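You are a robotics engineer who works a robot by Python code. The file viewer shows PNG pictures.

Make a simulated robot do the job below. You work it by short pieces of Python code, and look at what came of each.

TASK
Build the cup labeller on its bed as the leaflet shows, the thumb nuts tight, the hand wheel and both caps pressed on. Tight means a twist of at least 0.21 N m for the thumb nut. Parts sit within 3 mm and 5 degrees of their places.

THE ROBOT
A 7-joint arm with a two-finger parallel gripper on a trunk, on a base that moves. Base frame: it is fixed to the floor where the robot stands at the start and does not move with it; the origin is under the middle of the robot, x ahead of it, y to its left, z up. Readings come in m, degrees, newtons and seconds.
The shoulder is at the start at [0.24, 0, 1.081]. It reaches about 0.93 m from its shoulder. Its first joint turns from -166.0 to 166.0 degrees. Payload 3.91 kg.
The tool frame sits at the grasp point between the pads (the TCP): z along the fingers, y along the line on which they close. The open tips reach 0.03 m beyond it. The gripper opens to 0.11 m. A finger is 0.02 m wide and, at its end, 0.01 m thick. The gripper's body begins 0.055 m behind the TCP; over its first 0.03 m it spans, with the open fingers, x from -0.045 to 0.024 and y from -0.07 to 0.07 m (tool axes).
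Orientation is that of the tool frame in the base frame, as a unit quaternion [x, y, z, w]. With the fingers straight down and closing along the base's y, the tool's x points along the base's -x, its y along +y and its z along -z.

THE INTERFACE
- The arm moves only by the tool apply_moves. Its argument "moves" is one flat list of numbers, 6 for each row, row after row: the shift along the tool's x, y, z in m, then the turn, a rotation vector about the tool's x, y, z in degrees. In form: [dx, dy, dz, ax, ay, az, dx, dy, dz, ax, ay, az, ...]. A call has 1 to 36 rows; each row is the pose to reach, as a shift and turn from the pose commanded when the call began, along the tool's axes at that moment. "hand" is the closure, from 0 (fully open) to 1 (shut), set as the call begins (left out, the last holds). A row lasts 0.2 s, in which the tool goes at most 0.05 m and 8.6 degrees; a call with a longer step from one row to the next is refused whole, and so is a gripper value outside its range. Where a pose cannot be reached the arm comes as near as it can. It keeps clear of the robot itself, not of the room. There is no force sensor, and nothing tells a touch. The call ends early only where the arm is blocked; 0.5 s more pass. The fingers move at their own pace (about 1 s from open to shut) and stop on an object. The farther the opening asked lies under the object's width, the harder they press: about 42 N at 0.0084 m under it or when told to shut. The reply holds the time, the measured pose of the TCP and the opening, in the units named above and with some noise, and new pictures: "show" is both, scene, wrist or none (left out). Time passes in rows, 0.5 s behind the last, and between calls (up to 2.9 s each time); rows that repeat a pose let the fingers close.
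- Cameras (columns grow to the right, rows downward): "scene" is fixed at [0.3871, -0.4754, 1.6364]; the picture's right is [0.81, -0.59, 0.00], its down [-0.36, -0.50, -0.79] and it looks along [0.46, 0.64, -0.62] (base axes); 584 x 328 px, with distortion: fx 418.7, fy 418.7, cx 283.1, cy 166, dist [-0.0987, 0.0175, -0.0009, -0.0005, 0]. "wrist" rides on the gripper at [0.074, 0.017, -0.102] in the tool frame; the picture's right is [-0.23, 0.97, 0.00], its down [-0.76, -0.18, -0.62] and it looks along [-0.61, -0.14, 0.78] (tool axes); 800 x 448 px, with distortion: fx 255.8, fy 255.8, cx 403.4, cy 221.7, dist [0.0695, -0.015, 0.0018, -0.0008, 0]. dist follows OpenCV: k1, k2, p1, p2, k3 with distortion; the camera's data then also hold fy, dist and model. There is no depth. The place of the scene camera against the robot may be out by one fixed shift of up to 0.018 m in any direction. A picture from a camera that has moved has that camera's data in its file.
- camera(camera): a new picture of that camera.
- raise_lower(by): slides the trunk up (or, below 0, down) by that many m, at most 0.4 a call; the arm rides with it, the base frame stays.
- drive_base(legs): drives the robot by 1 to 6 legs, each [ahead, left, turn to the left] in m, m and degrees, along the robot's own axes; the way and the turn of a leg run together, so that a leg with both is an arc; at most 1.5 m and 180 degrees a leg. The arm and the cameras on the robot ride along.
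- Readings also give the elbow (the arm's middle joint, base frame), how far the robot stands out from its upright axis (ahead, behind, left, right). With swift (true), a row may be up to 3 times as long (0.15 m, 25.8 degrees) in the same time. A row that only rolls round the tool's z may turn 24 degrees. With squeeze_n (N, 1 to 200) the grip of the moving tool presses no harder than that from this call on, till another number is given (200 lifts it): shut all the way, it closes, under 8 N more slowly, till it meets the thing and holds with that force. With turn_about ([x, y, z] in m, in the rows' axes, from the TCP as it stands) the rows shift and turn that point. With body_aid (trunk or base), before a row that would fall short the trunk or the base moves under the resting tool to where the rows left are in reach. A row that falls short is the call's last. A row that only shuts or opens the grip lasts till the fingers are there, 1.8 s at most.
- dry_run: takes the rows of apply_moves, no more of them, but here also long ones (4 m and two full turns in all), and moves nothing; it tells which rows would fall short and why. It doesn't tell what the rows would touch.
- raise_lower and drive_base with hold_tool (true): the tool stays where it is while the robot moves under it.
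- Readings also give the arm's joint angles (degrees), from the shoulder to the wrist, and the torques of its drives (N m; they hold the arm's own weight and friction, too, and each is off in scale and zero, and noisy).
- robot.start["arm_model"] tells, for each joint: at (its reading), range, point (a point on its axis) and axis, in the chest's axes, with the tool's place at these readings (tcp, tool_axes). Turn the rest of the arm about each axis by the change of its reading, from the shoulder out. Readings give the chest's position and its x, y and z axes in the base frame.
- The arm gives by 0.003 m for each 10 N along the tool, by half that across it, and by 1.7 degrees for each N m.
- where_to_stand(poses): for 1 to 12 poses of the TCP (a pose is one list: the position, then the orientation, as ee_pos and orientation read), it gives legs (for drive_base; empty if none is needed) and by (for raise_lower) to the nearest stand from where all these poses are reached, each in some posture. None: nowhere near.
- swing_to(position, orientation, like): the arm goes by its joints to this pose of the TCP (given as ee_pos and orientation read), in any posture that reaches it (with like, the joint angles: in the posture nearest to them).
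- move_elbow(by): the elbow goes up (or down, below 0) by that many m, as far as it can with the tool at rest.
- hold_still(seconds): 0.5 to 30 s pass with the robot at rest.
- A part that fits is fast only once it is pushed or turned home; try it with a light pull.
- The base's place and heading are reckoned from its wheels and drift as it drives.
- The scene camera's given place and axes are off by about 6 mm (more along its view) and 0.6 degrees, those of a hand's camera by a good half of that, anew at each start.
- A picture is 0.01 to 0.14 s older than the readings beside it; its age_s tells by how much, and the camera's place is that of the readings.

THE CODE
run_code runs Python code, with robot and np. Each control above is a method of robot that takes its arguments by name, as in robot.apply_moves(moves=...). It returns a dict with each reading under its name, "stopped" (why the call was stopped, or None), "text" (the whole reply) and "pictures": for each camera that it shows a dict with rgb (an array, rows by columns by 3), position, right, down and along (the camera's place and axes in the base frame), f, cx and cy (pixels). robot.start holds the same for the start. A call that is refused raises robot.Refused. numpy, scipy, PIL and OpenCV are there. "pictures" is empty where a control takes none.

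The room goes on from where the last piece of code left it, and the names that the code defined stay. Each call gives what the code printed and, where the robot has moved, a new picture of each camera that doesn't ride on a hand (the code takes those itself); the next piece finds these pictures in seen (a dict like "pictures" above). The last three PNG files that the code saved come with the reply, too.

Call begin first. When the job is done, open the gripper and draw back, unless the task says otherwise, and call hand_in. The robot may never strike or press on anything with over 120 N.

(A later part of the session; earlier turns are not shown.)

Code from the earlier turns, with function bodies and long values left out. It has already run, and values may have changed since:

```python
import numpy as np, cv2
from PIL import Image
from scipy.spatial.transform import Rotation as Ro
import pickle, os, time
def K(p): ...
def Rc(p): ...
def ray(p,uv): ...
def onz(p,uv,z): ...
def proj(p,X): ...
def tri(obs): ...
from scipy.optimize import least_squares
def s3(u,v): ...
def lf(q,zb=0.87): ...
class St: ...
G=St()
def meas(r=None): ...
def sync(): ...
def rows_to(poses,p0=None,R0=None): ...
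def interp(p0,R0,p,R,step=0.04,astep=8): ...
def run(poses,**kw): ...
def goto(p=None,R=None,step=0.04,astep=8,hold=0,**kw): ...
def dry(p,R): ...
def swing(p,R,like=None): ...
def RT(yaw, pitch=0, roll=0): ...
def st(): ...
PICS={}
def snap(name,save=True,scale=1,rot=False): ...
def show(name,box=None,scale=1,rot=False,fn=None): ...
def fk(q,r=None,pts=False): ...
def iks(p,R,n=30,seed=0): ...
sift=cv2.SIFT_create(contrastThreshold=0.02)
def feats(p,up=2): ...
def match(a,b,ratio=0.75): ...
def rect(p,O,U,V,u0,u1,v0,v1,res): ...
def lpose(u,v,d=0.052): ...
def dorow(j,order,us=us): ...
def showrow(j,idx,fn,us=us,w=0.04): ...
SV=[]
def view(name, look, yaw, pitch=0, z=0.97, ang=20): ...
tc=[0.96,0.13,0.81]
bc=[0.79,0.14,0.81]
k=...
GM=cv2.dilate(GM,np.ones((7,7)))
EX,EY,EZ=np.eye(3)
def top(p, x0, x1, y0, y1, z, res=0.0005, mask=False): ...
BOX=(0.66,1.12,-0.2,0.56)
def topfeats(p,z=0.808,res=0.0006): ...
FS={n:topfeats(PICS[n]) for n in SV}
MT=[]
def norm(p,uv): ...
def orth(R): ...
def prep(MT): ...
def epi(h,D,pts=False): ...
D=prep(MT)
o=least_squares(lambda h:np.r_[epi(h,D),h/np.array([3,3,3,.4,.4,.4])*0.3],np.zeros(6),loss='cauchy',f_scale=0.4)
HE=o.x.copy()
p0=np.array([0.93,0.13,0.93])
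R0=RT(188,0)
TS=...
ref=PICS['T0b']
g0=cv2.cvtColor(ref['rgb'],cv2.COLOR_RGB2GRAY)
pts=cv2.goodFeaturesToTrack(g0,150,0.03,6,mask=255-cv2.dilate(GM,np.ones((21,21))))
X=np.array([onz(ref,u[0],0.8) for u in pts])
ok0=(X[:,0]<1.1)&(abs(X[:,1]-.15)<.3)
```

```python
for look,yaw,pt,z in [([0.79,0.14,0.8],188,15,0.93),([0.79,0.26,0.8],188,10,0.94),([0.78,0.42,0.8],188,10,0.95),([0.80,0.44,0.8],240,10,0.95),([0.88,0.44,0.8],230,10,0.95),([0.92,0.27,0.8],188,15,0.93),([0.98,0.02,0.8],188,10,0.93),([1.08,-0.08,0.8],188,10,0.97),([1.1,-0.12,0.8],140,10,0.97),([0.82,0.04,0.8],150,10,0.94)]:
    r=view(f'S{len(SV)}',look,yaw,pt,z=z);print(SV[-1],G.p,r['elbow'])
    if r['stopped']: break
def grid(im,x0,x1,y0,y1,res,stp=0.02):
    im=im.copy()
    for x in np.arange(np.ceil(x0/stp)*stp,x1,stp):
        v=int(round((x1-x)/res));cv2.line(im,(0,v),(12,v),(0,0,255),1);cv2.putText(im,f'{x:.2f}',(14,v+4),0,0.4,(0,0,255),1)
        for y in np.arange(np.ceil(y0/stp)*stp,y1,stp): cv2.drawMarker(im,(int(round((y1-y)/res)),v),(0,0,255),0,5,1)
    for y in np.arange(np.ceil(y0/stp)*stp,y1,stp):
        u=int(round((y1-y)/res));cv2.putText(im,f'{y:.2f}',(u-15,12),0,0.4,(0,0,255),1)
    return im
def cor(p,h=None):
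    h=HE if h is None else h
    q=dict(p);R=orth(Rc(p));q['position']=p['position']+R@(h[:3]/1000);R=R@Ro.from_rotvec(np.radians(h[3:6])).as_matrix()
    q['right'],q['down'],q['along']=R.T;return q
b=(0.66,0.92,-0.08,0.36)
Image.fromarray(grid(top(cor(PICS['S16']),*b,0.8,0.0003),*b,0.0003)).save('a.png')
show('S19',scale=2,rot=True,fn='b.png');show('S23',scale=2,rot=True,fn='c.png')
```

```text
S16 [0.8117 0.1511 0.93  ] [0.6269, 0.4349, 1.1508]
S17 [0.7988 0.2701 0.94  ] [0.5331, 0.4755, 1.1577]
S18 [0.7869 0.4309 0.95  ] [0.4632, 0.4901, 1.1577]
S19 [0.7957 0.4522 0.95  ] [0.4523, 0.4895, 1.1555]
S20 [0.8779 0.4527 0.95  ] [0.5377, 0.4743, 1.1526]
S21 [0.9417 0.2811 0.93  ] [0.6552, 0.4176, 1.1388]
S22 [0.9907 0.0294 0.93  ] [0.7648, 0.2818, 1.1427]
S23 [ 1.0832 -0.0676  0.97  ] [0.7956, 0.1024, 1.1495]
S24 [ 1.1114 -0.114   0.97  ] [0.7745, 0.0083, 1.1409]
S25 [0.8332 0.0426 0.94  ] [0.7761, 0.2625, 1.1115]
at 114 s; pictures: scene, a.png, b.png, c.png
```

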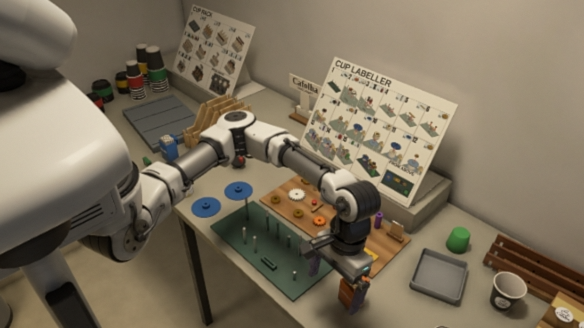

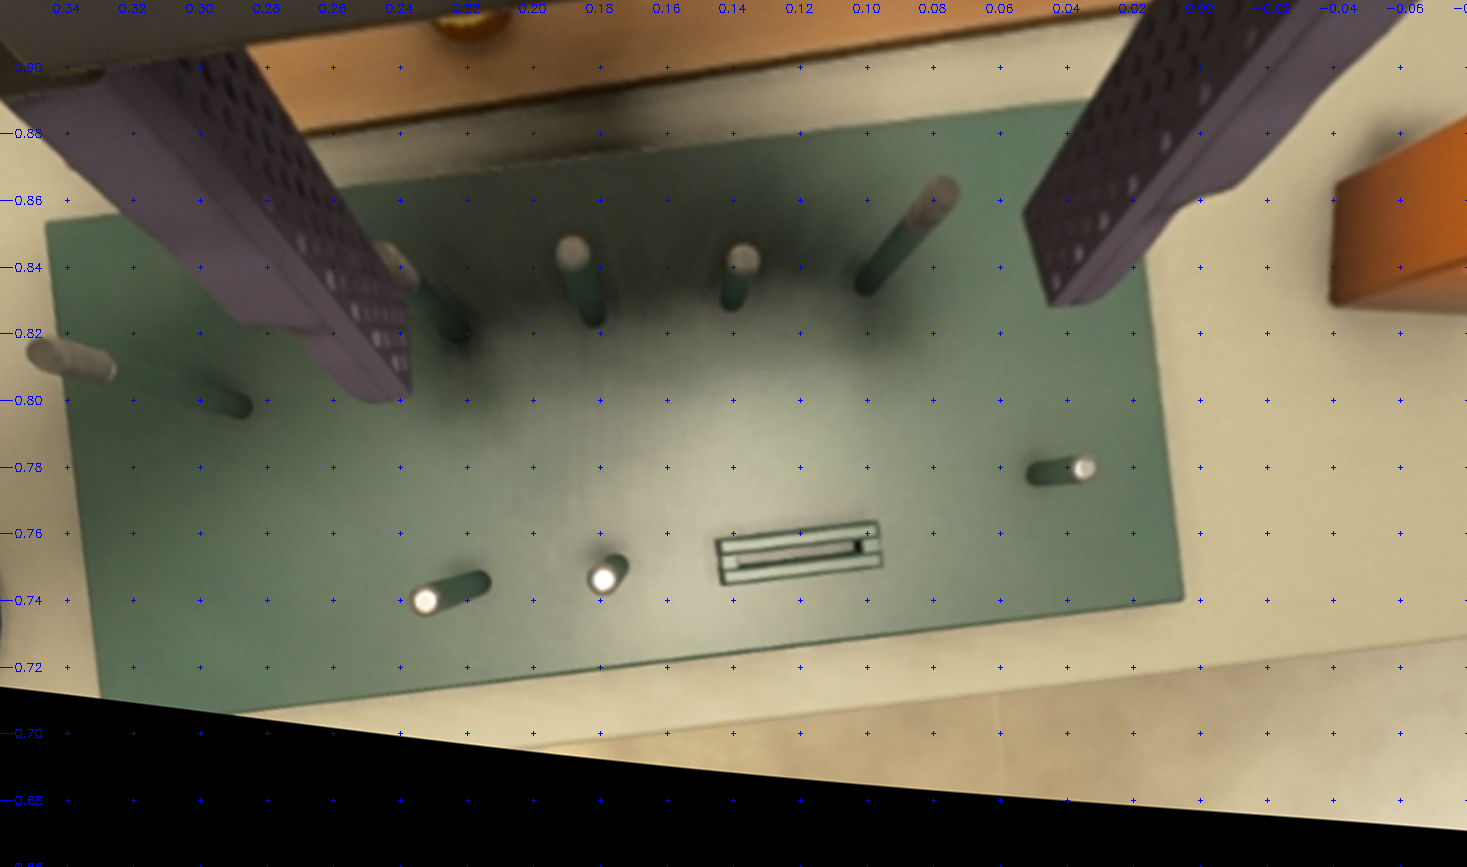

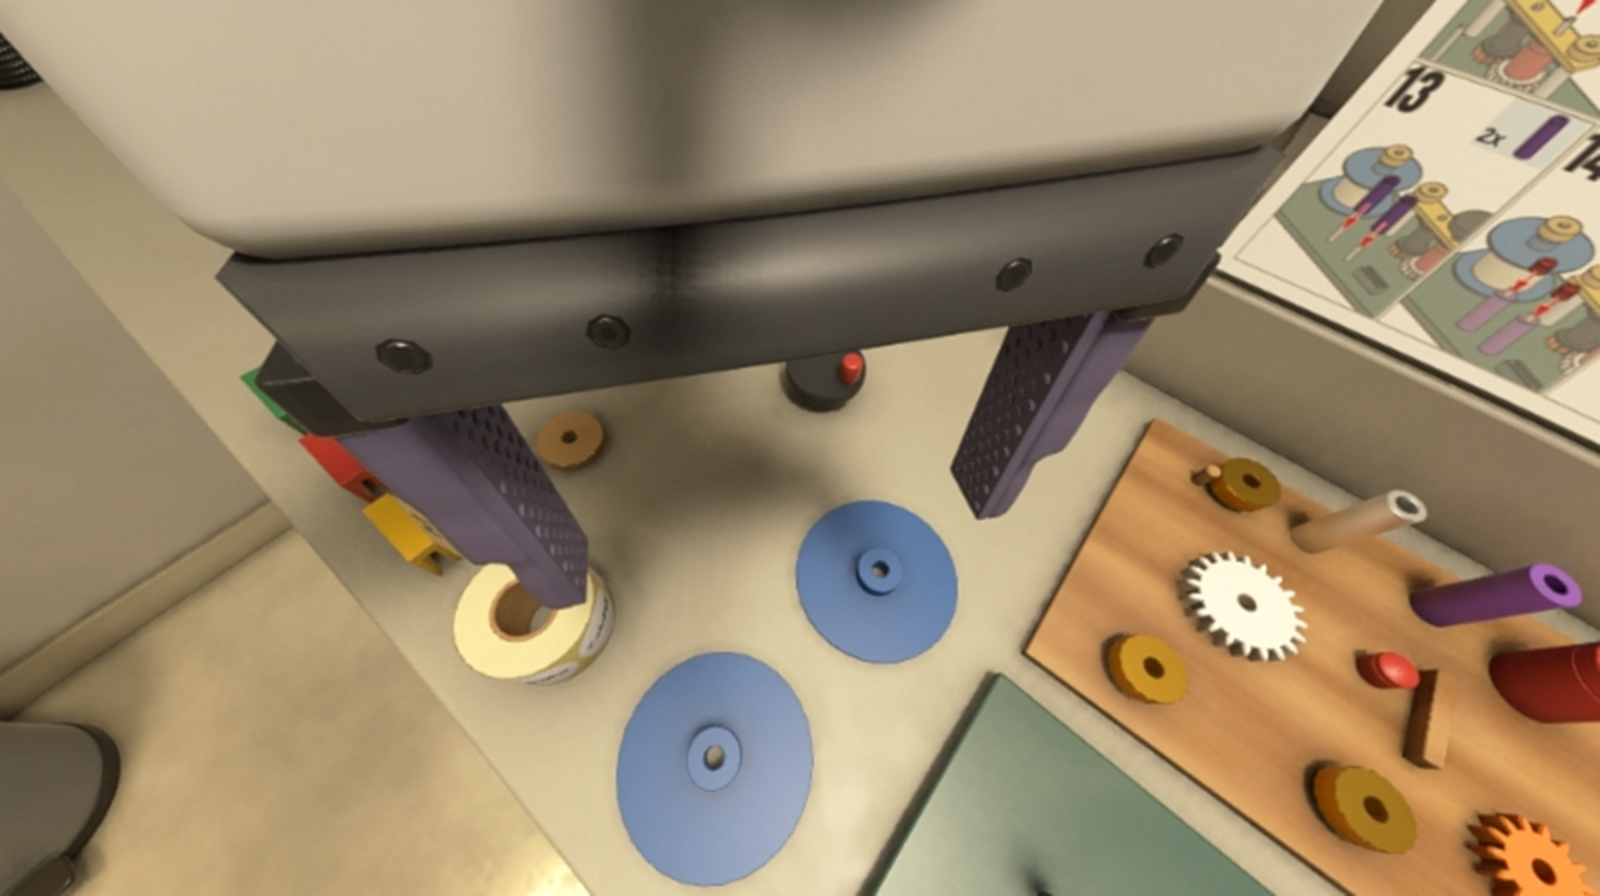

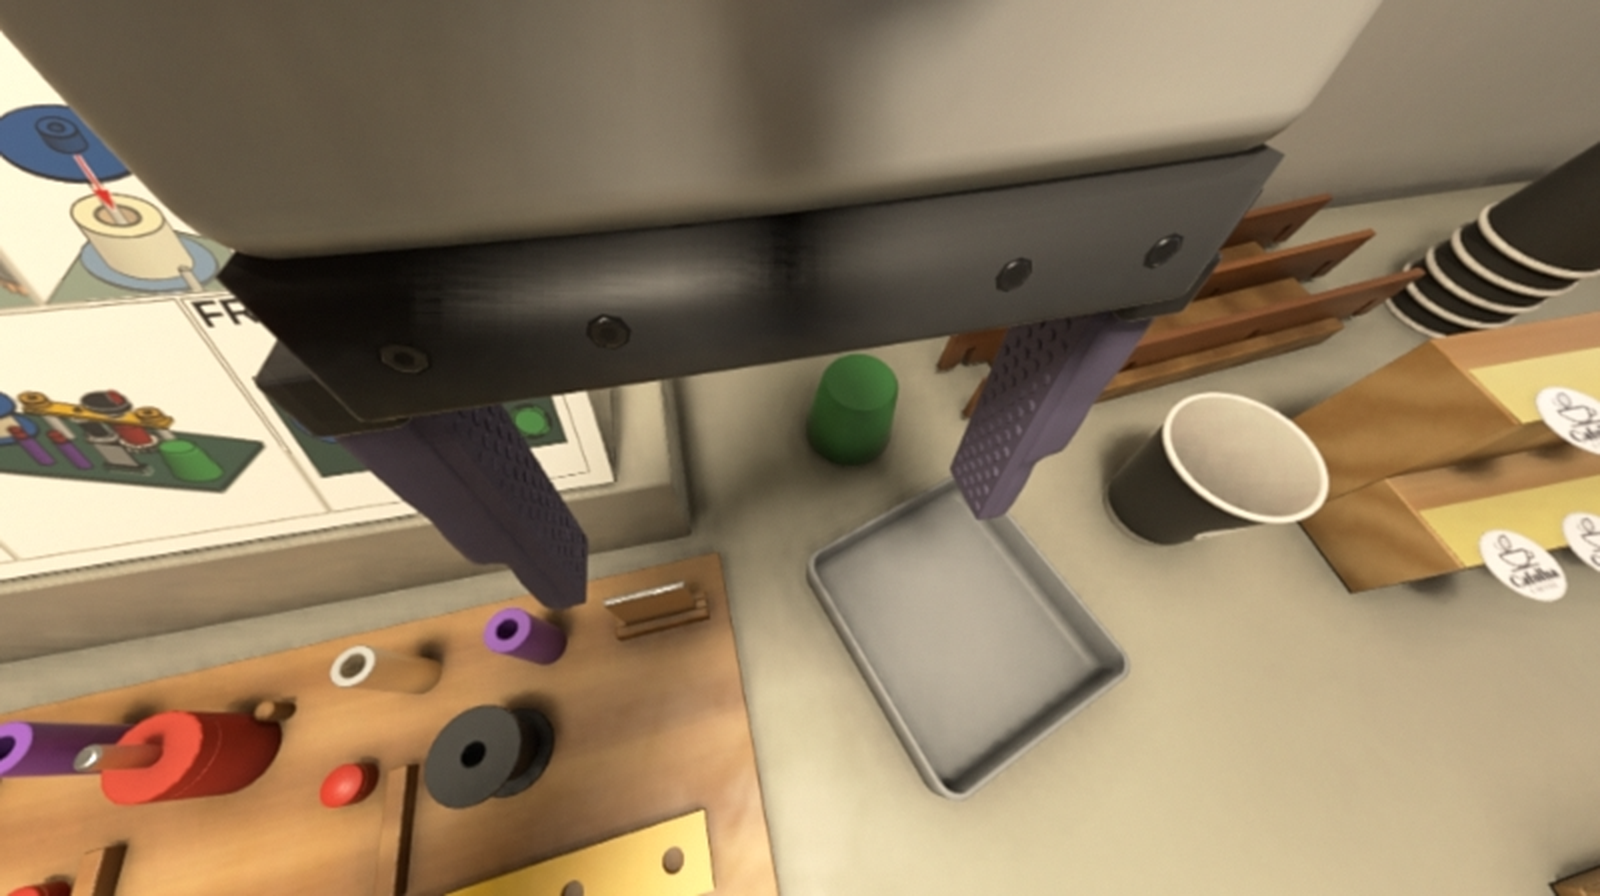

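```python
def a2(u,v): return ((u-.5)/2,(v-.5)/2)
def r2(u,v): return ((1599-u-.5)/2,(895-v-.5)/2)
obs=dict(
white=[('S0',a2(472,264)),('S11',r2(465,614)),('S19',r2(1247,602))],
orange=[('S0',a2(733,279)),('S11',r2(728,627))],
nutA=[('S0',a2(497,384)),('S11',r2(386,781)),('S19',r2(1153,667))],
nutB=[('S0',a2(639,345)),('S11',r2(604,708)),('S19',r2(1375,808))],
nutC=[('S0',a2(308,108)),('S19',r2(1251,481))],
sl1=[('S0',a2(341,112)),('S19',r2(1403,505))],
sl2=[('S11',r2(817,398)),('S23',r2(352,666))],
pu1=[('S0',a2(492,67)),('S11',r2(596,437)),('S19',r2(1555,583))],
pu2=[('S11',r2(918,380)),('S23',r2(507,629))],
drum=[('S0',a2(617,85)),('S11',r2(683,435)),('S23',r2(87,757))],
spool=[('S0',a2(961,89)),('S11',r2(913,465)),('S23',r2(473,754))],
cap1=[('S0',a2(575,210)),('S11',r2(597,563)),('S19',r2(1395,669))],
cap2=[('S0',a2(790,113)),('S11',r2(789,498)),('S23',r2(342,785))],
h1=[('S0',a2(835,258)),('S11',r2(828,610))],h2=[('S0',a2(917,237)),('S11',r2(902,592))],h3=[('S0',a2(1007,213)),('S11',r2(975,575))],h4=[('S0',a2(1102,188)),('S11',r2(1044,559)),('S23',r2(673,860))],
trFL=[('S0',a2(178,72)),('S11',r2(331,477)),('S19',r2(1155,418))],trNR=[('S0',a2(1173,265)),('S11',r2(1147,635))],trNL=[('S11',r2(281,880)),('S19',r2(1028,652))],
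bedFR=[('S0',a2(997,355)),('S11',r2(1026,739))],bedFL=[('S0',a2(481,446)),('S19',r2(1000,674))],
disc1=[('S0',a2(368,466)),('S19',r2(879,570))],washer=[('S0',a2(197,557)),('S19',r2(569,437))],roll=[('S0',a2(333,631)),('S19',r2(525,610))],knob=[('S0',a2(68,414)),('S19',r2(851,362))])
R0_={}
for k,v in obs.items():
    X,e=tri([(cor(PICS[n]),uv) for n,uv in v]);R0_[k]=X;print(k,X,e)
print(onz(cor(PICS['S23']),r2(719,556),0.79),onz(cor(PICS['S19']),r2(714,757),0.80))
show('S1',scale=2,fn='a.png');show('S25',scale=2,rot=True,fn='b.png')
```

```text
white [0.9757 0.2935 0.7957] [0.0003, 0.0004, 0.0002]
orange [0.9585 0.1642 0.7969] [0.0002, 0.0002]
nutA [0.9088 0.311  0.7998] [0.0004, 0.0004, 0.0001]
nutB [0.9271 0.2229 0.7994] [0.0004, 0.0004, 0.0002]
nutC [1.042  0.3239 0.799 ] [0.0005, 0.0005]
sl1 [1.0419 0.2842 0.8358] [0.0005, 0.0005]
sl2 [1.0685 0.1108 0.8372] [0.0002, 0.0002]
pu1 [1.0516 0.226  0.8352] [0.0003, 0.0005, 0.0002]
pu2 [1.0776 0.053  0.8364] [0.0003, 0.0003]
drum [1.0444 0.1808 0.8489] [0.0002, 0.0002, 0.0002]
spool [1.0312 0.0616 0.8263] [0.0004, 0.0004, 0.0001]
cap1 [0.9967 0.2331 0.795 ] [0.0004, 0.0006, 0.0003]
cap2 [1.0264 0.127  0.7966] [0.0004, 0.0002, 0.0003]
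h1 [0.9634 0.1107 0.7929] [0.0001, 0.0001]
h2 [0.9699 0.0693 0.7934] [0.0002, 0.0002]
h3 [0.9765 0.0266 0.7928] [0.0003, 0.0003]
h4 [ 0.983  -0.0152  0.7926] [0.0002, 0.0002, 0.0001]
trFL [1.0571 0.3792 0.785 ] [0.0001, 0.001, 0.0009]
trNR [ 0.9402 -0.063   0.7872] [0.0004, 0.0004]
trNL [0.8764 0.3507 0.7858] [0.0003, 0.0003]
bedFR [0.8968 0.0187 0.7896] [0.0002, 0.0002]
bedFL [0.8561 0.3538 0.7873] [0.0005, 0.0005]
disc1 [0.8488 0.4288 0.7917] [0.0004, 0.0004]
washer [0.7704 0.6098 0.7879] [0.0004, 0.0004]
roll [0.7086 0.5226 0.8198] [0.0012, 0.0012]
knob [0.9197 0.5241 0.8197] [0.0009, 0.0009]
[ 1.1171 -0.0368  0.79  ] [0.7322 0.4215 0.8   ]
at 114 s; pictures: a.png, b.png
```

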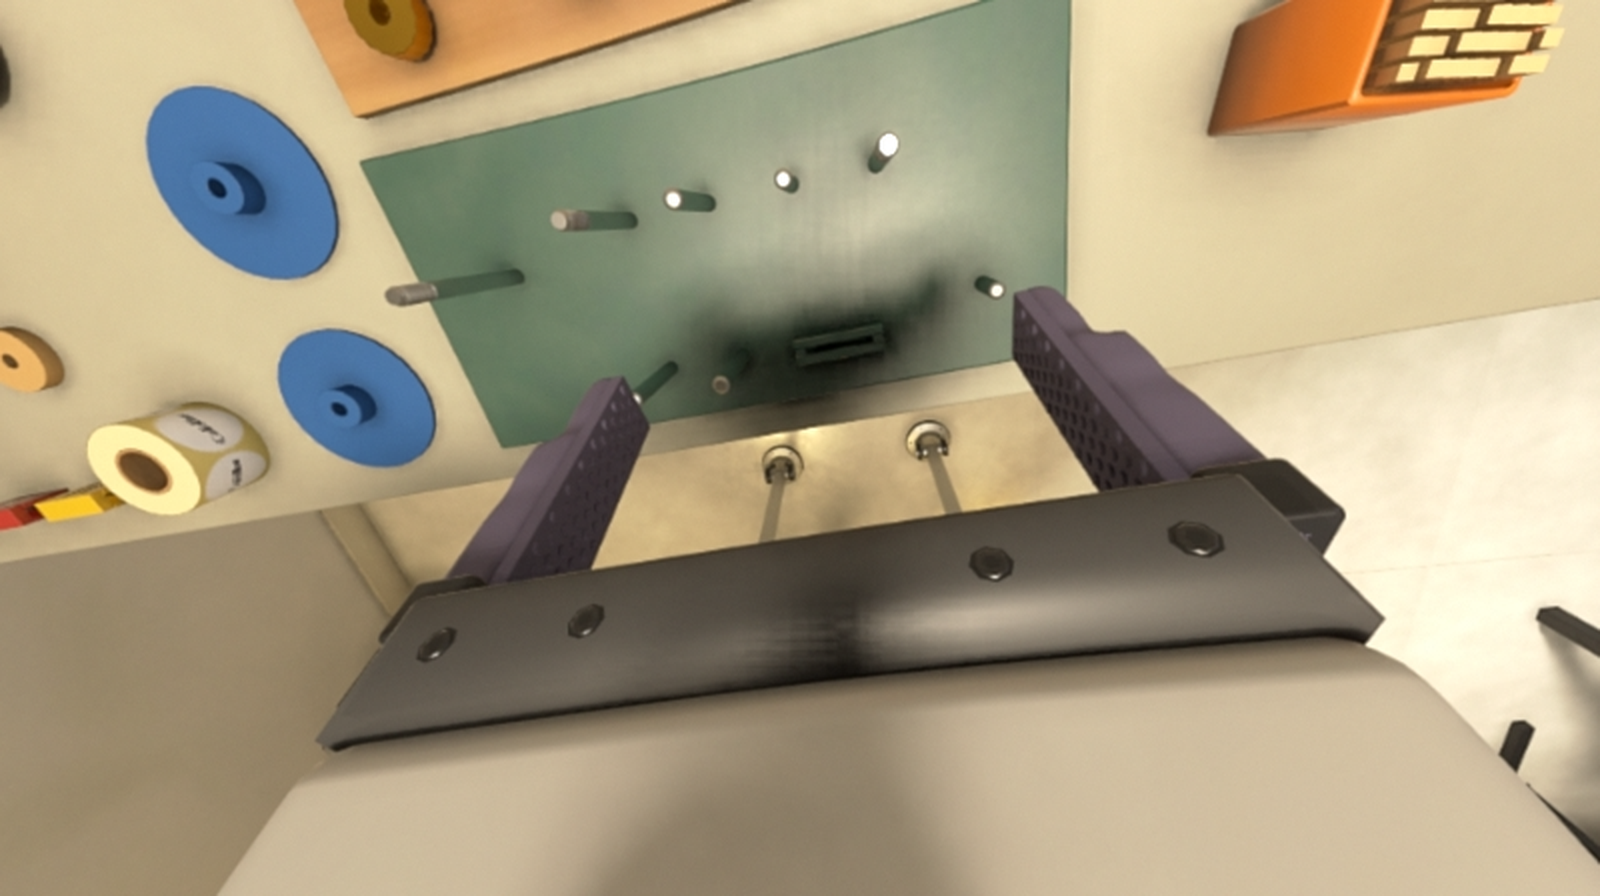

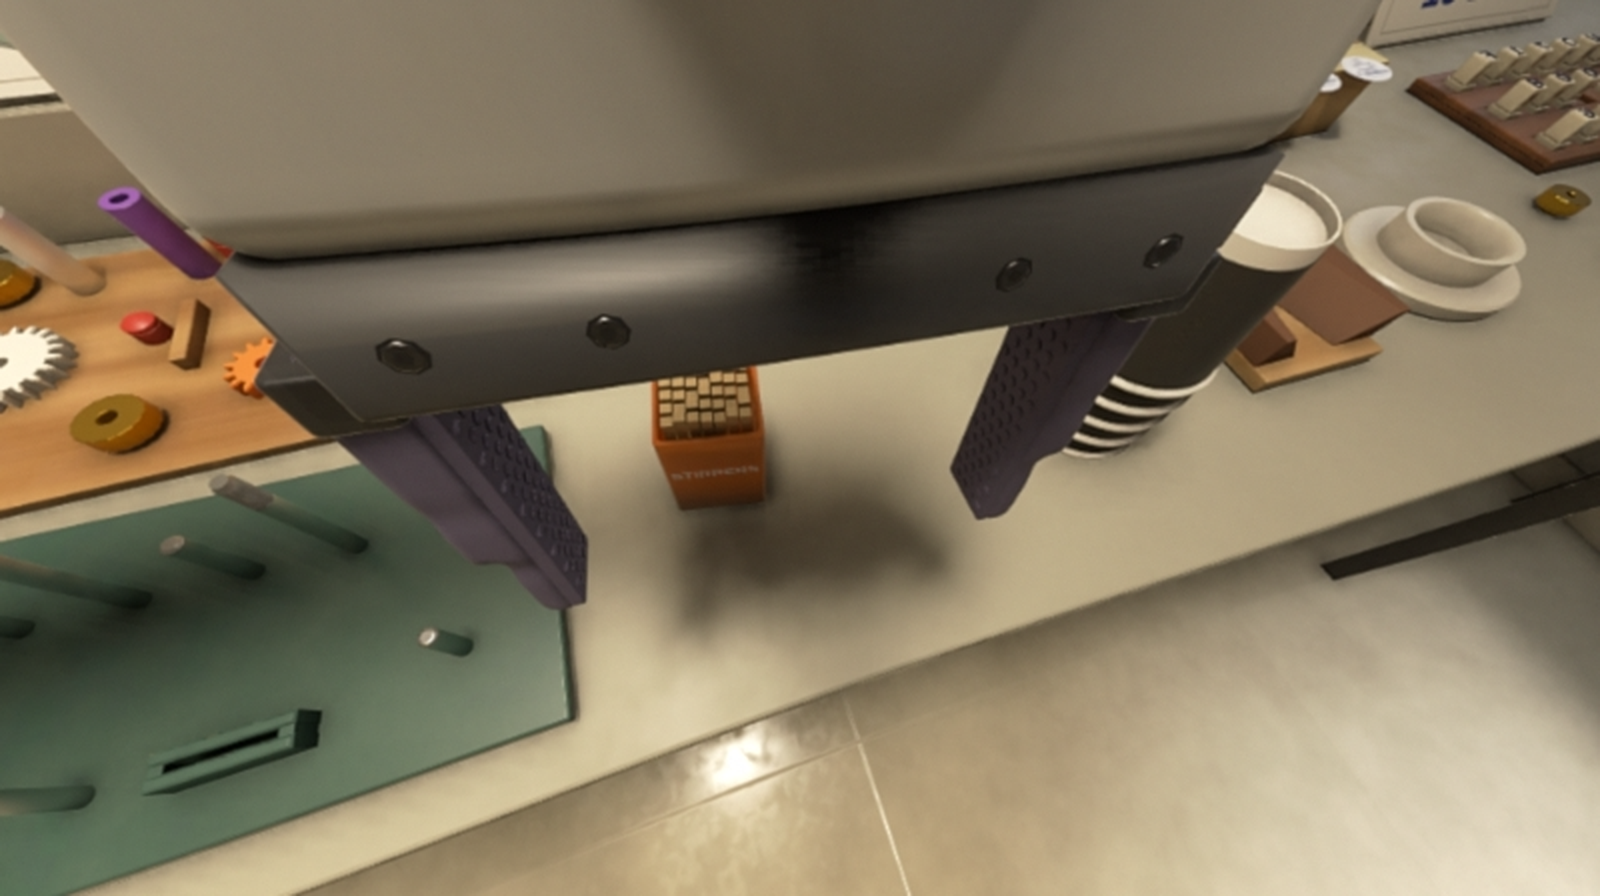

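```python
lib=r'''
import numpy as np, cv2
from scipy.spatial.transform import Rotation as Ro
from scipy.ndimage import map_coordinates
F=255.8;CX=403.4;CY=221.7;DI=(0.0695,-0.015,0.0018,-0.0008)
def rv(d): return Ro.from_rotvec(np.radians(d)).as_matrix()
def pj(cam,X):
    c=(X-cam[0])@cam[1];z=np.maximum(c[...,2],1e-3);x=c[...,0]/z;y=c[...,1]/z;k1,k2,p1,p2=DI;r2=x*x+y*y
    rad=1+k1*r2+k2*r2*r2
    u=np.stack([(x*rad+2*p1*x*y+p2*(r2+2*x*x))*F+CX,(y*rad+p1*(r2+2*y*y)+2*p2*x*y)*F+CY],-1)
    u[r2>4]=-1000
    return u
# primitives; v is a dict of parameters in metres / radians
def ev(e,v): return v[e] if isinstance(e,str) else (e(v) if callable(e) else e)
def prim_pts(pr,v,t,o):
    k=pr[0]
    if k=='circ':
        r=ev(pr[1],v);z=ev(pr[2],v);X=np.stack([r*np.cos(t),r*np.sin(t),np.full(len(t),z)],1)
    elif k=='sil':
        r0,z0,r1,z1=[ev(e,v) for e in pr[1:5]];s=pr[5]
        d=o[:2]-[v['x']+v.get('tx',0)*(o[2]-v.get('z',0)),v['y']+v.get('ty',0)*(o[2]-v.get('z',0))];D=np.hypot(*d);rr=r0+(r1-r0)*(o[2]-z0)/(z1-z0)
        a=np.arctan2(d[1],d[0])+s*np.arccos(np.clip(rr/D,-1,1));r=r0+(r1-r0)*t
        X=np.stack([r*np.cos(a),r*np.sin(a),z0+(z1-z0)*t],1)
    elif k=='seg':
        A=np.array(pr[1](v));B=np.array(pr[2](v));X=A+(B-A)*t[:,None]
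        c,s=np.cos(v['a']),np.sin(v['a']);X=np.stack([c*X[:,0]-s*X[:,1],s*X[:,0]+c*X[:,1],X[:,2]],1)
    if 'tx' in v:
        dz=X[:,2]-v['z'];X=np.stack([X[:,0]+v['tx']*dz,X[:,1]+v['ty']*dz,X[:,2]-v['tx']*X[:,0]-v['ty']*X[:,1]],1)
    return X+[v['x'],v['y'],0]
def prim_ts(pr,v,cam,sp=2.5):
    o=cam[0];k=pr[0]
    tt=np.linspace(0,2*np.pi,24) if k=='circ' else np.linspace(0,1,12)
    u=pj(cam,prim_pts(pr,v,tt,o));ok=u[:,0]>-999
    if ok.sum()<2: return np.zeros(0)
    L=np.linalg.norm(np.diff(u[ok],axis=0),axis=1).sum()
    if k=='circ':
        n=int(np.clip(L/sp,10,90));t=np.arange(n)*2*np.pi/n;mode=pr[3]
        if mode!='all':
            r=ev(pr[1],v);X=prim_pts(pr,v,t,o);f=((o-X)[:,:2]*np.c_[np.cos(t),np.sin(t)]).sum(1)/abs(o[2]-X[:,2])
            t=t[f<0.0] if mode=='far' else t[f>0.05] if mode=='near' else t[(f<0)|(f>0.3)]
        return t
    if k=='sil':
        if L<5 or np.hypot(o[0]-v['x'],o[1]-v['y'])<2*ev(pr[1],v): return np.zeros(0)
        n=int(np.clip(L/sp,2,30));return (np.arange(n)+.5)/n
    n=int(np.clip(L/(2*sp),3,60));t=(np.arange(n)+.5)/n
    if len(pr)>3:
        nx,ny=pr[3];c,s=np.cos(v['a']),np.sin(v['a']);X=prim_pts(pr,v,t,o);f=((o-X)[:,:2]@[c*nx-s*ny,s*nx+c*ny])/abs(o[2]-X[:,2])
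        t=t[f<0.0] if pr[4]=='far' else t[f>0.05] if pr[4]=='near' else t[(f<0)|(f>0.7)]
    return t
def occluded(X,o,occ,skip):
    bad=np.zeros(len(X),bool)
    for n,(x,y,r,z0,z1) in occ:
        if n==skip: continue
        d=o-X;ta=np.clip((z0-X[:,2])/d[:,2],0,1);tb=np.clip((z1-X[:,2])/d[:,2],0,1)
        e=np.array([x,y])-X[:,:2];t=np.clip((e*d[:,:2]).sum(1)/(d[:,:2]**2).sum(1),ta,tb)
        bad|=(np.linalg.norm(e-d[:,:2]*t[:,None],axis=1)<r+0.001)&(tb>ta+1e-4)
    return bad
def find_edges(pic,cam,name,ob,rng=2.5,occ=(),thr=5):
    img=pic.setdefault('fl',pic['rgb'].astype('f4'));out=[];v=ob['v']
    for ip,pr in enumerate(ob['prims']):
        t=prim_ts(pr,v,cam)
        if len(t)==0: continue
        X=prim_pts(pr,v,t,cam[0]);u=pj(cam,X);T=pj(cam,prim_pts(pr,v,t+1e-3,cam[0]))-u
        ok=(u[:,0]>5)&(u[:,0]<794)&(u[:,1]>5)&(u[:,1]<442)&(np.linalg.norm(X-cam[0],axis=1)<0.45)
        ok[ok]&=pic['mask'][u[ok,1].round().astype(int),u[ok,0].round().astype(int)]==0
        ok&=~occluded(X,cam[0],occ,name)
        if 'self' in ob: ok&=~occluded(X,cam[0],[(None,q) for q in ob['self'](v,ip)],name)
        if not ok.any(): continue
        t,u,T=t[ok],u[ok],T[ok];T/=np.linalg.norm(T,axis=1)[:,None]+1e-12;N=np.c_[-T[:,1],T[:,0]]
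        s=np.arange(-rng-1,rng+1.01,0.25);P=u[:,None,None]+N[:,None,None]*s[None,:,None,None]+T[:,None,None]*np.array([-.7,0,.7])[None,None,:,None]
        I=cv2.remap(img,P[...,0].reshape(len(t),-1).astype('f4'),P[...,1].reshape(len(t),-1).astype('f4'),cv2.INTER_CUBIC).reshape(len(t),len(s),3,3).mean(2)
        g=np.linalg.norm(I[:,4:]-I[:,:-4],axis=2);ss=s[2:-2]
        pk=(g[:,1:-1]>=g[:,:-2])&(g[:,1:-1]>g[:,2:]);sc=np.where(pk,g[:,1:-1]*np.exp(-0.5*(ss[1:-1]/(0.8*rng))**2),0);j=sc.argmax(1)+1;i=np.arange(len(t))
        a,b,c=g[i,j-1],g[i,j],g[i,j+1];d=ss[j]+0.25*0.5*(a-c)/np.minimum(a-2*b+c,-1e-6)
        ok=(sc.max(1)>0)&(b>thr)
        if ok.any(): out.append((ip,t[ok],N[ok],u[ok]+N[ok]*d[ok,None],np.clip(b[ok]/25,0.3,1)*ob.get('w',1)))
    return out
def eres(cam,ob,v,E):
    return np.concatenate([((pj(cam,prim_pts(ob['prims'][ip],v,t,cam[0]))-m)*N).sum(1) for ip,t,N,m,w in E])
'''
open('/workdir/lib.py','w').write(lib);exec(lib)
# nominal mount
TC0=np.mean([PICS[n]['meas'][1].T@(PICS[n]['position']-PICS[n]['meas'][0]) for n in SV if n in PICS],0)
RC0=orth(np.mean([PICS[n]['meas'][1].T@Rc(PICS[n]) for n in SV+TS],0));print(TC0,RC0)
def pl(u,v): return proj(cor(PICS['S16']),[0.92-v*.0003,0.36-u*.0003,0.8])[0]
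for k,(ua,ub) in dict(tall=((393,296),(38,352)),studL=((561,220),(388,252)),pinO=((673,200),(573,249)),pinW=((783,179),(744,257)),studR=((889,145),(943,187)),pinC=((996,290),(1084,467)),pinP2=((720,384),(603,580)),pinP1=((636,400),(425,601))).items():
    X,e=tri([(cor(PICS['S1']),a2(*ua)),(cor(PICS['S16']),pl(*ub))]);R0_[k]=X;print(k,X,e)
for uv in((717,540),(722,584),(882,566),(878,521)): print([onz(cor(PICS['S16']),pl(*uv),z) for z in(0.8,)])
print(tri([(cor(PICS['S25']),r2(144,794)),(cor(PICS['S16']),pl(722,584))]),tri([(cor(PICS['S25']),r2(297,752)),(cor(PICS['S16']),pl(882,566))]))
print(onz(cor(PICS['S16']),pl(1184,600),0.789))
```

```text
[ 0.0741  0.0172 -0.1023] [[-0.227  -0.7617 -0.6069]
 [ 0.9739 -0.1772 -0.1419]
 [ 0.0005 -0.6233  0.782 ]]
tall [0.8001 0.2962 0.8696] [0.0001, 0.0001]
studL [0.8227 0.2218 0.8677] [0.0006, 0.0006]
pinO [0.8273 0.1823 0.8551] [0.0001, 0.0001]
pinW [0.8323 0.1405 0.8341] [0.0004, 0.0004]
studR [0.8373 0.0995 0.866 ] [0.0, 0.0]
pinC [0.7789 0.0476 0.8238] [0.0008, 0.0008]
pinP2 [0.7502 0.1763 0.8498] [0.001, 0.001]
pinP1 [0.7443 0.2194 0.8466] [0.0003, 0.0003]
[array([0.758 , 0.1449, 0.8   ])]
[array([0.7448, 0.1434, 0.8   ])]
[array([0.7502, 0.0954, 0.8   ])]
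[array([0.7637, 0.0966, 0.8   ])]
(array([0.7454, 0.1436, 0.8034]), [0.0004, 0.0004]) (array([0.7498, 0.096 , 0.8018]), [0.0005, 0.0005])
[ 0.739  -0.0021  0.789 ]
at 114 s; pictures: none, as the robot has not moved
```

```python
OB={}
def rectprims(mode='x',z='z'):
    c=lambda sx,sy:(lambda v:(sx*v['W']/2,sy*v['L']/2,ev(z,v)))
    return [('seg',c(1,-1),c(1,1),(1,0),mode),('seg',c(-1,-1),c(-1,1),(-1,0),mode),('seg',c(-1,1),c(1,1),(0,1),mode),('seg',c(-1,-1),c(1,-1),(0,-1),mode)]
def mkrect(FL,NR_or_FR,W,L,a,z): pass
tcn=(R0_['trFL']+R0_['trNR'])/2
OB['tray']=dict(v=dict(x=tcn[0],y=tcn[1],a=np.arctan2(0.9402-0.8764,0.4137),W=0.183,L=0.4186,z=0.786),prims=rectprims('far'),fix=[])
bcn=(R0_['bedFL']+[0.739,-0.0021,0])/2
OB['bed']=dict(v=dict(x=bcn[0],y=bcn[1],a=np.arctan2(0.8968-0.8561,0.3351),W=0.159,L=0.3376,z=0.789),prims=rectprims('far'),fix=[])
ZB=0.789;ZT=0.786;Z0=0.781
for n in('tall','studL','pinO','pinW','studR','pinC','pinP1','pinP2'):
    X=R0_[n];zb=ZB+0.004
    OB[n]=dict(v=dict(x=X[0],y=X[1],z=X[2],r=0.0035,rt=0.0025),prims=[('circ','rt','z','all'),('sil','r',zb,'r',lambda v:v['z']-0.003,1),('sil','r',zb,'r',lambda v:v['z']-0.003,-1)],fix=[],occ=lambda v:(v['x'],v['y'],v['r'],0.78,v['z']))
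def tube(n,r,rh,zb,sil=True,X=None):
    X=R0_[n] if X is None else X
    pr=[('circ','r','z','x')]+([('circ','rh','z','all')] if rh else [])+([('sil','r',zb+0.002,'r',lambda v:v['z']-0.001,s) for s in(1,-1)] if sil else [])
    v=dict(x=X[0],y=X[1],z=X[2],r=r)
    if rh: v['rh']=rh
    OB[n]=dict(v=v,prims=pr,fix=[],occ=lambda v:(v['x'],v['y'],v['r'],0.78,v['z']))
for n in('nutA','nutB','nutC'): tube(n,0.0155,0.004,ZT,False)
for n in('sl1','sl2'): tube(n,0.0075,0.0042,ZT)
for n in('pu1','pu2'): tube(n,0.0085,0.0042,ZT)
tube('spool',0.018,0.0042,ZT,False)
tube('washer',0.019,0.0042,Z0,False)
tube('roll',0.029,0.012,Z0,True)
for n,rr in(('white',0.027),('orange',0.02)):
    X=R0_[n];OB[n]=dict(v=dict(x=X[0],y=X[1],z=X[2],rh=0.0042),prims=[('circ','rh','z','all')],fix=[],occ=lambda v,rr=rr:(v['x'],v['y'],rr,0.78,v['z']))
X=R0_['drum'];OB['drum']=dict(v=dict(x=X[0],y=X[1],zs=X[2],z=0.828,r=0.0165,rt=0.0025),prims=[('circ','r','z','x'),('circ','rt','zs','all')]+[('sil','r',ZT+.002,'r',lambda v:v['z']-.001,s) for s in(1,-1)],fix=[],occ=lambda v:(v['x'],v['y'],v['r'],0.78,v['z']))
for n in('cap1','cap2'):
    X=R0_[n];OB[n]=dict(v=dict(x=X[0],y=X[1],z=X[2],r=0.0078),prims=[('circ','r','z','far')],fix=[],w=0.5,occ=lambda v:(v['x'],v['y'],v['r'],0.78,v['z']))
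for n,X in(('disc1',R0_['disc1']),('disc2',onz(cor(PICS['S19']),r2(714,757),0.792))):
    OB[n]=dict(v=dict(x=X[0],y=X[1],zh=0.792,z=0.783,r=0.043,rb=0.011,rh=0.0042),prims=[('circ','r','z','far'),('circ','rh','zh','all'),('circ','rb','zh','x')],fix=[])
hc=(R0_['h1']+R0_['h4'])/2
OB['bar']=dict(v=dict(x=hc[0],y=hc[1],a=np.arctan2(0.983-0.9634,0.1259),W=0.027,L=0.155,z=0.793),prims=rectprims('far'),fix=[])
for n in('h1','h2','h3','h4'):
    X=R0_[n];OB[n]=dict(v=dict(x=X[0],y=X[1],z=0.793,rh=0.0045),prims=[('circ','rh','z','all')],fix=[])
OB['slot']=dict(v=dict(x=0.7541,y=0.12,a=0.121,W=0.0135,L=0.048,z=0.802),prims=rectprims('x'),fix=[],w=0.5)
HE6=np.zeros(6);HE6[:3]=RC0@HE[:3];HE6[3:]=RC0@HE[3:];GT=np.zeros(2);WC=np.array([0.88,0.15,0.79])
def rdpose(p):
    R=orth(Rc(p))@RC0.T;return p['position']-R@TC0,R
def toolpose(p,d=None,gt=None):
    d=p.get('d',np.zeros(6)) if d is None else d;gt=GT if gt is None else gt
    if 'rd' not in p: p['rd']=rdpose(p)
    a,R=p['rd'];Rg=rv([gt[0],gt[1],0]);return Rg@(a-WC)+WC+d[:3]/1000,rv(d[3:])@Rg@R
def mount(he=None):
    he=HE6 if he is None else he;return TC0+he[:3]/1000,rv(he[3:])@RC0
def camof(p,d=None,he=None,gt=None):
    a,R=toolpose(p,d,gt);t,Rm=mount(he);return a+R@t,R@Rm
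def occs(OB): return [(n,o['occ'](o['v'])) for n,o in OB.items() if 'occ' in o]
def draw(name,obs=None,box=None,scale=2,fn='a.png',rot=False,cam=None,edges=None,extra=None):
    p=PICS[name];cam=cam or camof(p);box=box or (0,0,800,448);box=[int(x) for x in box]
    im=np.array(Image.fromarray(p['rgb']).crop(box).resize((int((box[2]-box[0])*scale),int((box[3]-box[1])*scale)),Image.BICUBIC))
    def dots(u,c):
        for q in (u+.5-box[:2])*scale-.5:
            if -5<q[0]<3000 and -5<q[1]<3000: cv2.circle(im,(int(q[0]*8),int(q[1]*8)),8,c,-1,cv2.LINE_AA,3)
    for n,o in (OB if obs is None else obs).items():
        for pr in o['prims']:
            t=prim_ts(pr,o['v'],cam)
            if len(t): dots(pj(cam,prim_pts(pr,o['v'],t,cam[0])),(0,255,255))
    for c,u in (extra or []): dots(u,c)
    if rot: im=im[::-1,::-1]
    if fn: Image.fromarray(im).save(fn)
    return im
def ba(names,objs,free_obj,free_glob=True,free_pose=True,rng=2.5,iters=3,sp=(0.8,0.15),sig=0.5,verbose=True):
    global HE6,GT
    idx={};n=0
    for k in free_obj:
        for q in objs[k]['v']:
            if q not in objs[k]['fix']: idx[k,q]=n;n+=1
    gi=n;n+=8;pi={}
    for a in names: pi[a]=n;n+=6;PICS[a].setdefault('d',np.zeros(6));PICS[a].setdefault('mask',GM)
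    oc=occs(objs);E={}
    for a in names:
        cam=camof(PICS[a])
        for k,o in objs.items():
            if a in o.get('not',()): continue
            e=find_edges(PICS[a],cam,k,o,rng,oc)
            if e: E[a,k]=e
    for it in range(iters):
        H=np.zeros((n,n));g=np.zeros(n);rs={}
        for a in names:
            p=PICS[a];cam=camof(p);I=np.eye(6)*0.01
            cams=[camof(p,d=p['d']+I[i]) for i in range(6)];ci=list(range(pi[a],pi[a]+6))
            if free_glob: cams+=[camof(p,he=HE6+I[i]) for i in range(6)]+[camof(p,gt=GT+I[i,:2]) for i in range(2)];ci+=list(range(gi,gi+8))
            if not free_pose: cams=[];ci=[]
            for k,o in objs.items():
                if (a,k) not in E: continue
                e=E[a,k];r0=eres(cam,o,o['v'],e);w=np.concatenate([x[4] for x in e])
                J=[(eres(c,o,o['v'],e)-r0)/0.01 for c in cams];ii=list(ci)
                for q in o['v']:
                    if (k,q) in idx:
                        v=dict(o['v']);v[q]+=1e-5;J.append((eres(cam,o,v,e)-r0)/0.01);ii.append(idx[k,q])
                rs[a,k]=r0
                if not J: continue
                J=np.array(J).T;W=w/(1+(r0/(sig*max(1,rng/3)))**2)/sig**2/3
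                H[np.ix_(ii,ii)]+=J.T@(J*W[:,None]);g[ii]+=J.T@(W*r0)
            s=np.array([sp[0]]*3+[sp[1]]*3);ii=np.arange(pi[a],pi[a]+6);H[ii,ii]+=1/s**2;g[ii]+=(p['d']-p.get('d0',0))/s**2
        ii=np.arange(gi);H[ii,ii]+=1/3.**2
        ii=np.arange(gi,gi+8);s=np.array([3,3,3,.5,.5,.5,1,1]);H[ii,ii]+=1/s**2
        if free_glob: g[ii]+=np.r_[HE6,GT]/s**2
        dx=-np.linalg.solve(H,g)
        for (k,q),i in idx.items(): objs[k]['v'][q]+=dx[i]/1000
        if free_glob: HE6=HE6+dx[gi:gi+6];GT=GT+dx[gi+6:gi+8]
        if free_pose:
            for a in names: PICS[a]['d']=PICS[a]['d']+dx[pi[a]:pi[a]+6]
    allr=np.concatenate(list(rs.values())) if rs else np.zeros(1);Cv=np.linalg.inv(H);sd=np.sqrt(np.diag(Cv))
    if verbose: print('n',len(allr),'med',np.median(abs(allr)).round(3),*(('HE',HE6.round(2),'GT',GT.round(2),'sd',sd[gi:gi+8].round(2)) if free_glob else ()))
    G.sd={k:sd[i] for k,i in idx.items()};G.psd={a:sd[pi[a]:pi[a]+6] for a in names};G.rs=rs
    return rs
def pr_(objs,ks=None):
    for k in ks or objs:
        print(k,' '.join(f"{q}={x*1000:.1f}"+(f"±{G.sd[k,q]:.2f}" if (k,q) in G.sd else '') for q,x in objs[k]['v'].items()))
t0=time.time()
for rng in(4,4,3,2): ba(SV,OB,list(OB),rng=rng,iters=2)
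print(time.time()-t0);pr_(OB)
draw('S11',rot=True);draw('S1',fn='b.png');
```

```text
n 15374 med 0.331 HE [ 0.17 -1.51  0.63  0.22  0.11 -0.04] GT [0.   0.08] sd [0.22 0.2  0.55 0.03 0.04 0.05 0.04 0.05]
n 15474 med 0.143 HE [ 0.14 -1.46  0.31  0.23  0.13 -0.05] GT [-0.01  0.03] sd [0.22 0.19 0.54 0.03 0.04 0.05 0.04 0.04]
n 15513 med 0.127 HE [ 0.14 -1.45  0.08  0.23  0.14 -0.05] GT [-0.03  0.02] sd [0.22 0.19 0.54 0.03 0.04 0.05 0.04 0.04]
n 15520 med 0.122 HE [ 0.16 -1.45 -0.11  0.23  0.14 -0.05] GT [-0.03  0.02] sd [0.22 0.19 0.54 0.03 0.04 0.05 0.04 0.04]
36.233601808547974
tray x=998.8±0.22 y=157.6±0.22 a=153.6±0.88 W=184.0±0.22 L=419.9±0.46 z=787.3±0.50
bed x=798.6±0.20 y=176.8±0.20 a=119.6±0.85 W=159.6±0.17 L=339.6±0.36 z=790.6±0.49
tall x=799.8±0.23 y=292.8±0.24 z=873.9±0.53 r=3.9±0.04 rt=3.6±0.12
studL x=823.0±0.20 y=225.1±0.20 z=864.9±0.50 r=3.9±0.04 rt=3.0±0.06
pinO x=828.0±0.20 y=183.4±0.20 z=851.7±0.52 r=3.9±0.04 rt=2.7±0.08
pinW x=833.1±0.19 y=140.7±0.19 z=830.7±0.51 r=3.9±0.06 rt=2.6±0.06
studR x=838.2±0.20 y=99.1±0.20 z=864.9±0.49 r=3.9±0.03 rt=3.0±0.06
pinC x=779.1±0.23 y=45.7±0.24 z=820.4±0.54 r=3.9±0.07 rt=2.5±0.07
pinP1 x=745.3±0.23 y=218.8±0.23 z=850.6±0.51 r=3.9±0.04 rt=2.5±0.07
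pinP2 x=750.4±0.22 y=176.1±0.22 z=850.7±0.51 r=3.9±0.05 rt=2.5±0.07
nutA x=909.2±0.23 y=310.3±0.24 z=801.6±0.49 r=14.8±0.05 rh=4.5±0.07
nutB x=927.4±0.20 y=222.4±0.20 z=801.5±0.48 r=14.8±0.04 rh=4.5±0.06
nutC x=1041.6±0.30 y=323.4±0.30 z=801.5±0.50 r=14.9±0.06 rh=4.4±0.09
sl1 x=1042.2±0.27 y=282.8±0.27 z=838.5±0.49 r=7.9±0.04 rh=4.5±0.07
sl2 x=1069.1±0.27 y=110.9±0.25 z=838.5±0.50 r=7.8±0.04 rh=4.6±0.06
pu1 x=1051.2±0.26 y=225.5±0.25 z=837.5±0.49 r=9.3±0.04 rh=4.3±0.07
pu2 x=1078.1±0.28 y=53.5±0.27 z=837.3±0.50 r=9.3±0.04 rh=4.3±0.07
spool x=1031.8±0.25 y=61.9±0.24 z=827.3±0.49 r=17.9±0.04 rh=4.5±0.06
washer x=770.6±0.44 y=609.7±0.72 z=787.8±0.89 r=18.8±0.11 rh=4.4±0.16
roll x=708.6±0.40 y=523.4±0.46 z=819.1±0.60 r=28.8±0.08 rh=12.6±0.07
white x=975.8±0.27 y=292.9±0.27 z=797.5±0.51 rh=4.3±0.08
orange x=958.8±0.22 y=164.5±0.22 z=797.5±0.51 rh=4.4±0.07
drum x=1044.6±0.25 y=181.2±0.23 zs=850.0±0.52 z=827.3±0.49 r=15.9±0.03 rt=2.7±0.09
cap1 x=996.2±0.27 y=233.5±0.26 z=799.8±0.60 r=7.9±0.17
cap2 x=1026.8±0.29 y=127.0±0.27 z=799.5±0.68 r=7.9±0.18
disc1 x=849.5±0.29 y=427.9±0.32 zh=794.3±0.50 z=782.2±0.53 r=44.9±0.09 rb=11.8±0.08 rh=4.4±0.08
disc2 x=731.9±0.32 y=421.1±0.34 zh=794.1±0.52 z=782.0±0.55 r=45.0±0.09 rb=11.7±0.08 rh=4.5±0.08
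bar x=973.6±0.23 y=48.0±0.24 a=158.2±1.22 W=28.2±0.15 L=158.2±0.29 z=794.0±0.51
h1 x=963.6±0.23 y=110.7±0.23 z=793.8±0.54 rh=4.5±0.08
h2 x=970.2±0.24 y=69.2±0.24 z=793.8±0.55 rh=4.5±0.07
h3 x=977.0±0.25 y=26.8±0.26 z=793.8±0.53 rh=4.5±0.06
h4 x=983.7±0.27 y=-14.8±0.30 z=793.8±0.54 rh=4.5±0.08
slot x=753.5±0.25 y=120.8±0.35 a=120.9±2.80 W=9.1±0.24 L=48.7±0.57 z=800.3±0.58
at 114 s; pictures: a.png, b.png
```

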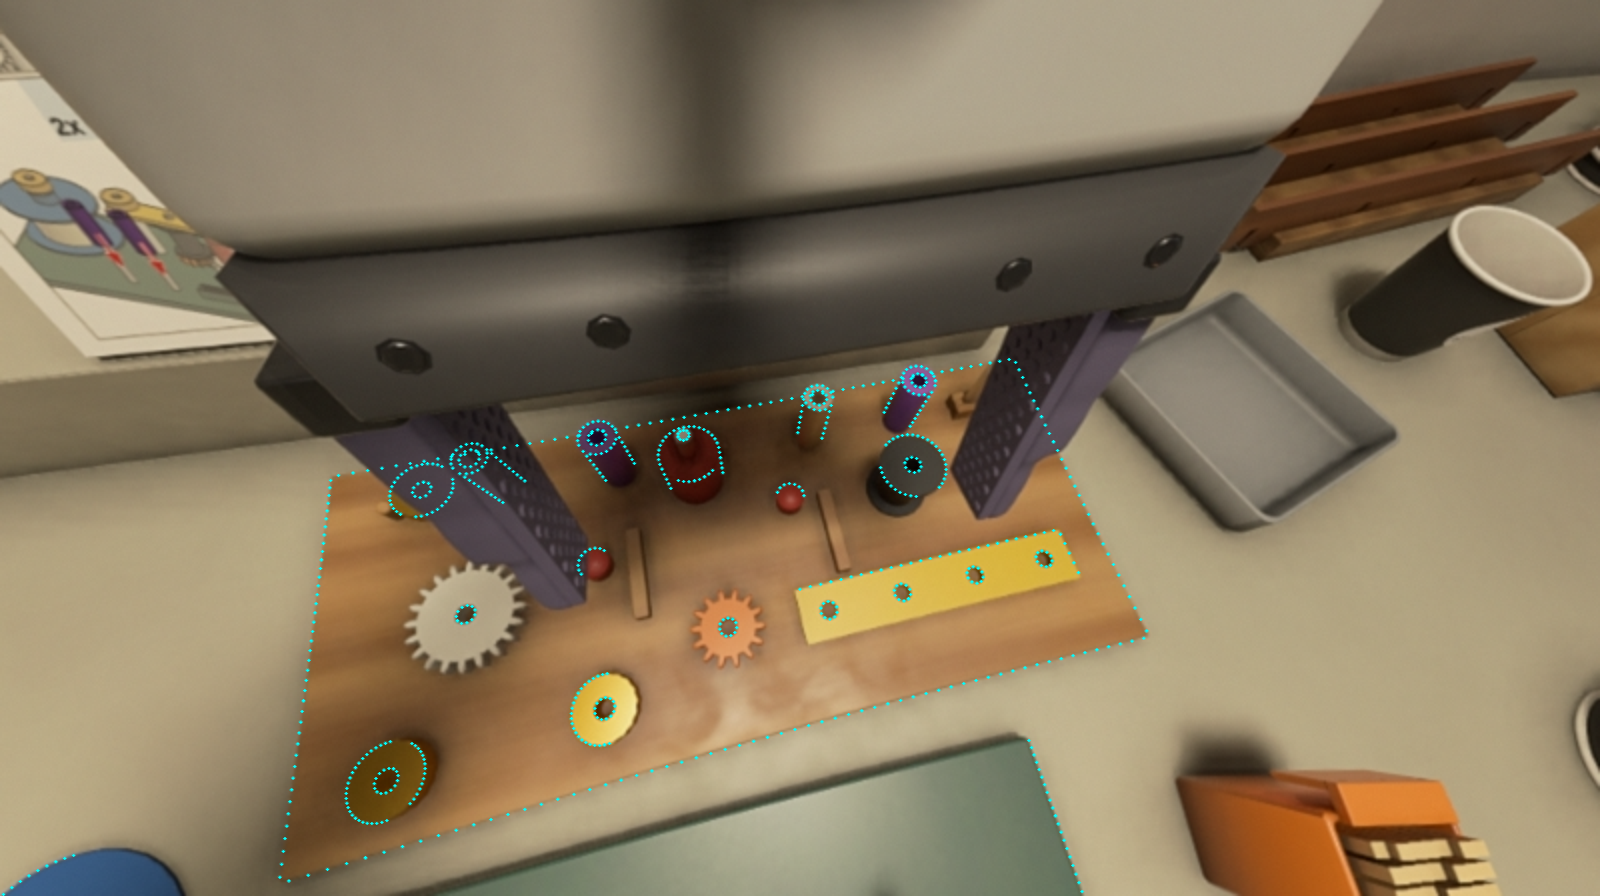

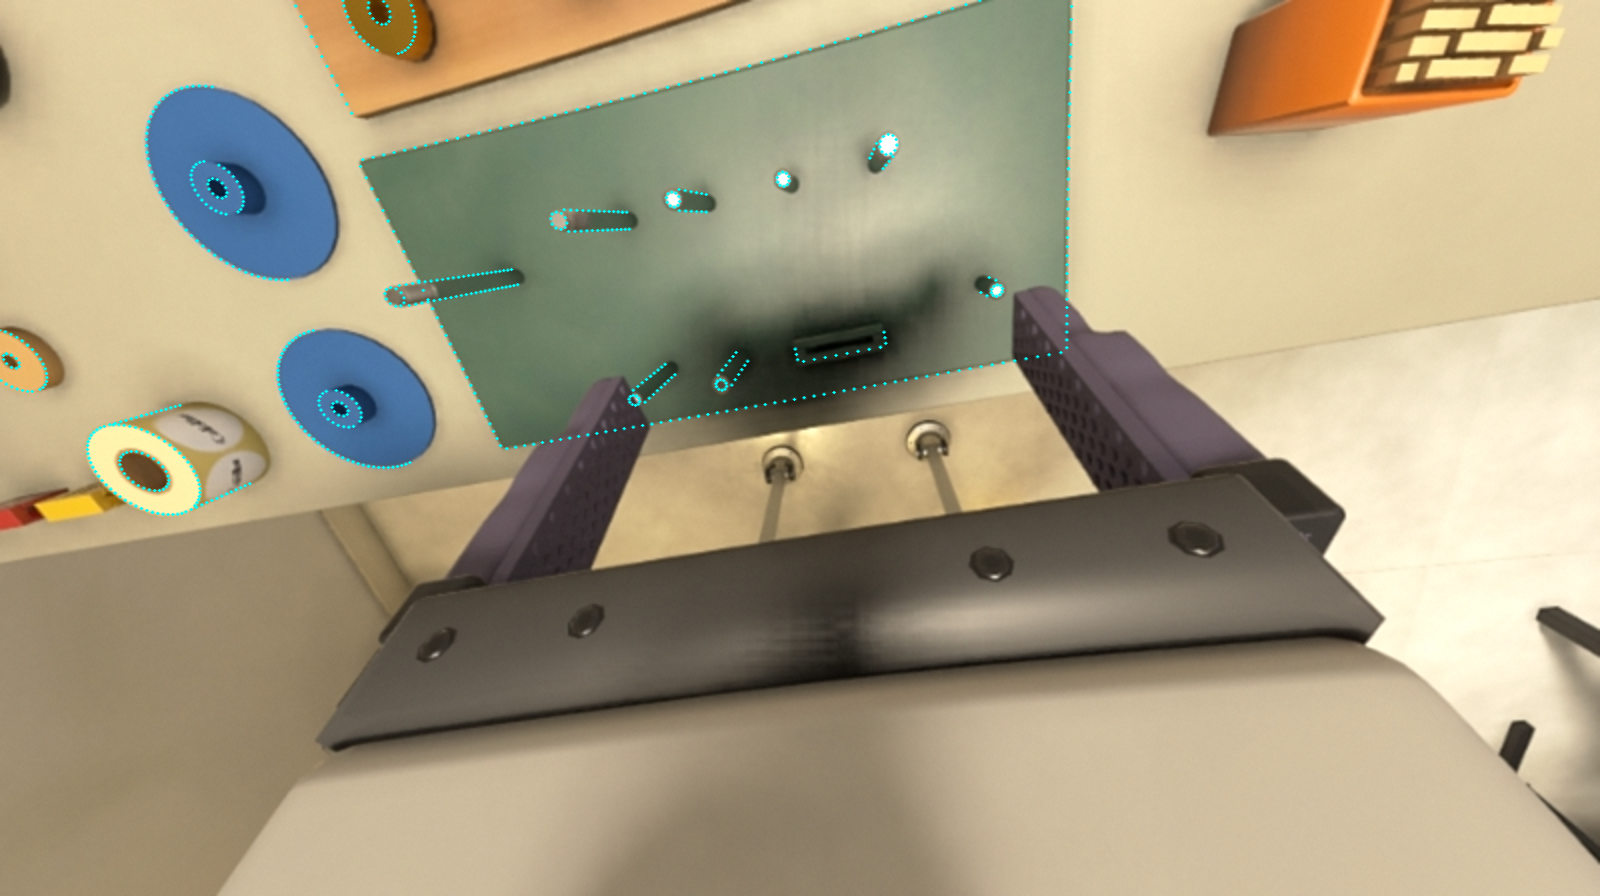

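```python
Dd=np.array([PICS[n]['d'] for n in SV]);print(Dd.std(0),abs(Dd).max(0))
def tcam(): return mount()
def cray(cam,uv):
    d=cam[1]@norm(PICS['S0'],[uv])[0];return cam[0],d
def onpl(cam,uv,ax,val):
    o,d=cray(cam,uv);return o+d*(val-o[ax])/d[ax]
for uv in((622,379),(648,428),(494,580),(593,566)): print('L',onpl(tcam(),a2(*uv),1,-0.055)*1000)
for uv in((1014,293),(1014,357),(1155,482),(1099,491)): print('R',onpl(tcam(),a2(*uv),1,0.055)*1000)
for uv in((598,381),(565,432),(535,447),(450,578),(1050,289),(1090,331),(1125,333),(1255,460)): print('x=10',onpl(tcam(),a2(*uv),0,0.010)*1000)
a=np.mean([PICS[n]['rgb'] for n in SV],0).astype('u1');Image.fromarray(a).crop((170,120,700,340)).resize((1855,770),Image.BICUBIC).save('a.png')
```

```text
[0.5995 0.5289 0.6241 0.051  0.0536 0.0465] [1.2742 1.2659 1.3055 0.0833 0.121  0.0912]
L [ 10.1239 -55.      26.4975]
L [ -7.9154 -55.      26.31  ]
L [ 12.8988 -55.     -45.3875]
L [ -9.0362 -55.     -25.7822]
R [11.2347 55.     26.4275]
R [-6.8992 55.     24.9997]
R [  9.1602  55.     -42.7201]
R [ -7.3678  55.     -27.8772]
x=10 [ 10.     -63.2292  28.5263]
x=10 [ 10.     -63.6053   3.7143]
x=10 [ 10.     -69.8788  -0.6778]
x=10 [ 10.     -68.5428 -40.3561]
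x=10 [10.     63.8606 26.7851]
x=10 [10.     63.9126  2.9116]
x=10 [10.     69.301  -0.6532]
x=10 [ 10.      68.4509 -41.9061]
at 114 s; pictures: a.png
```

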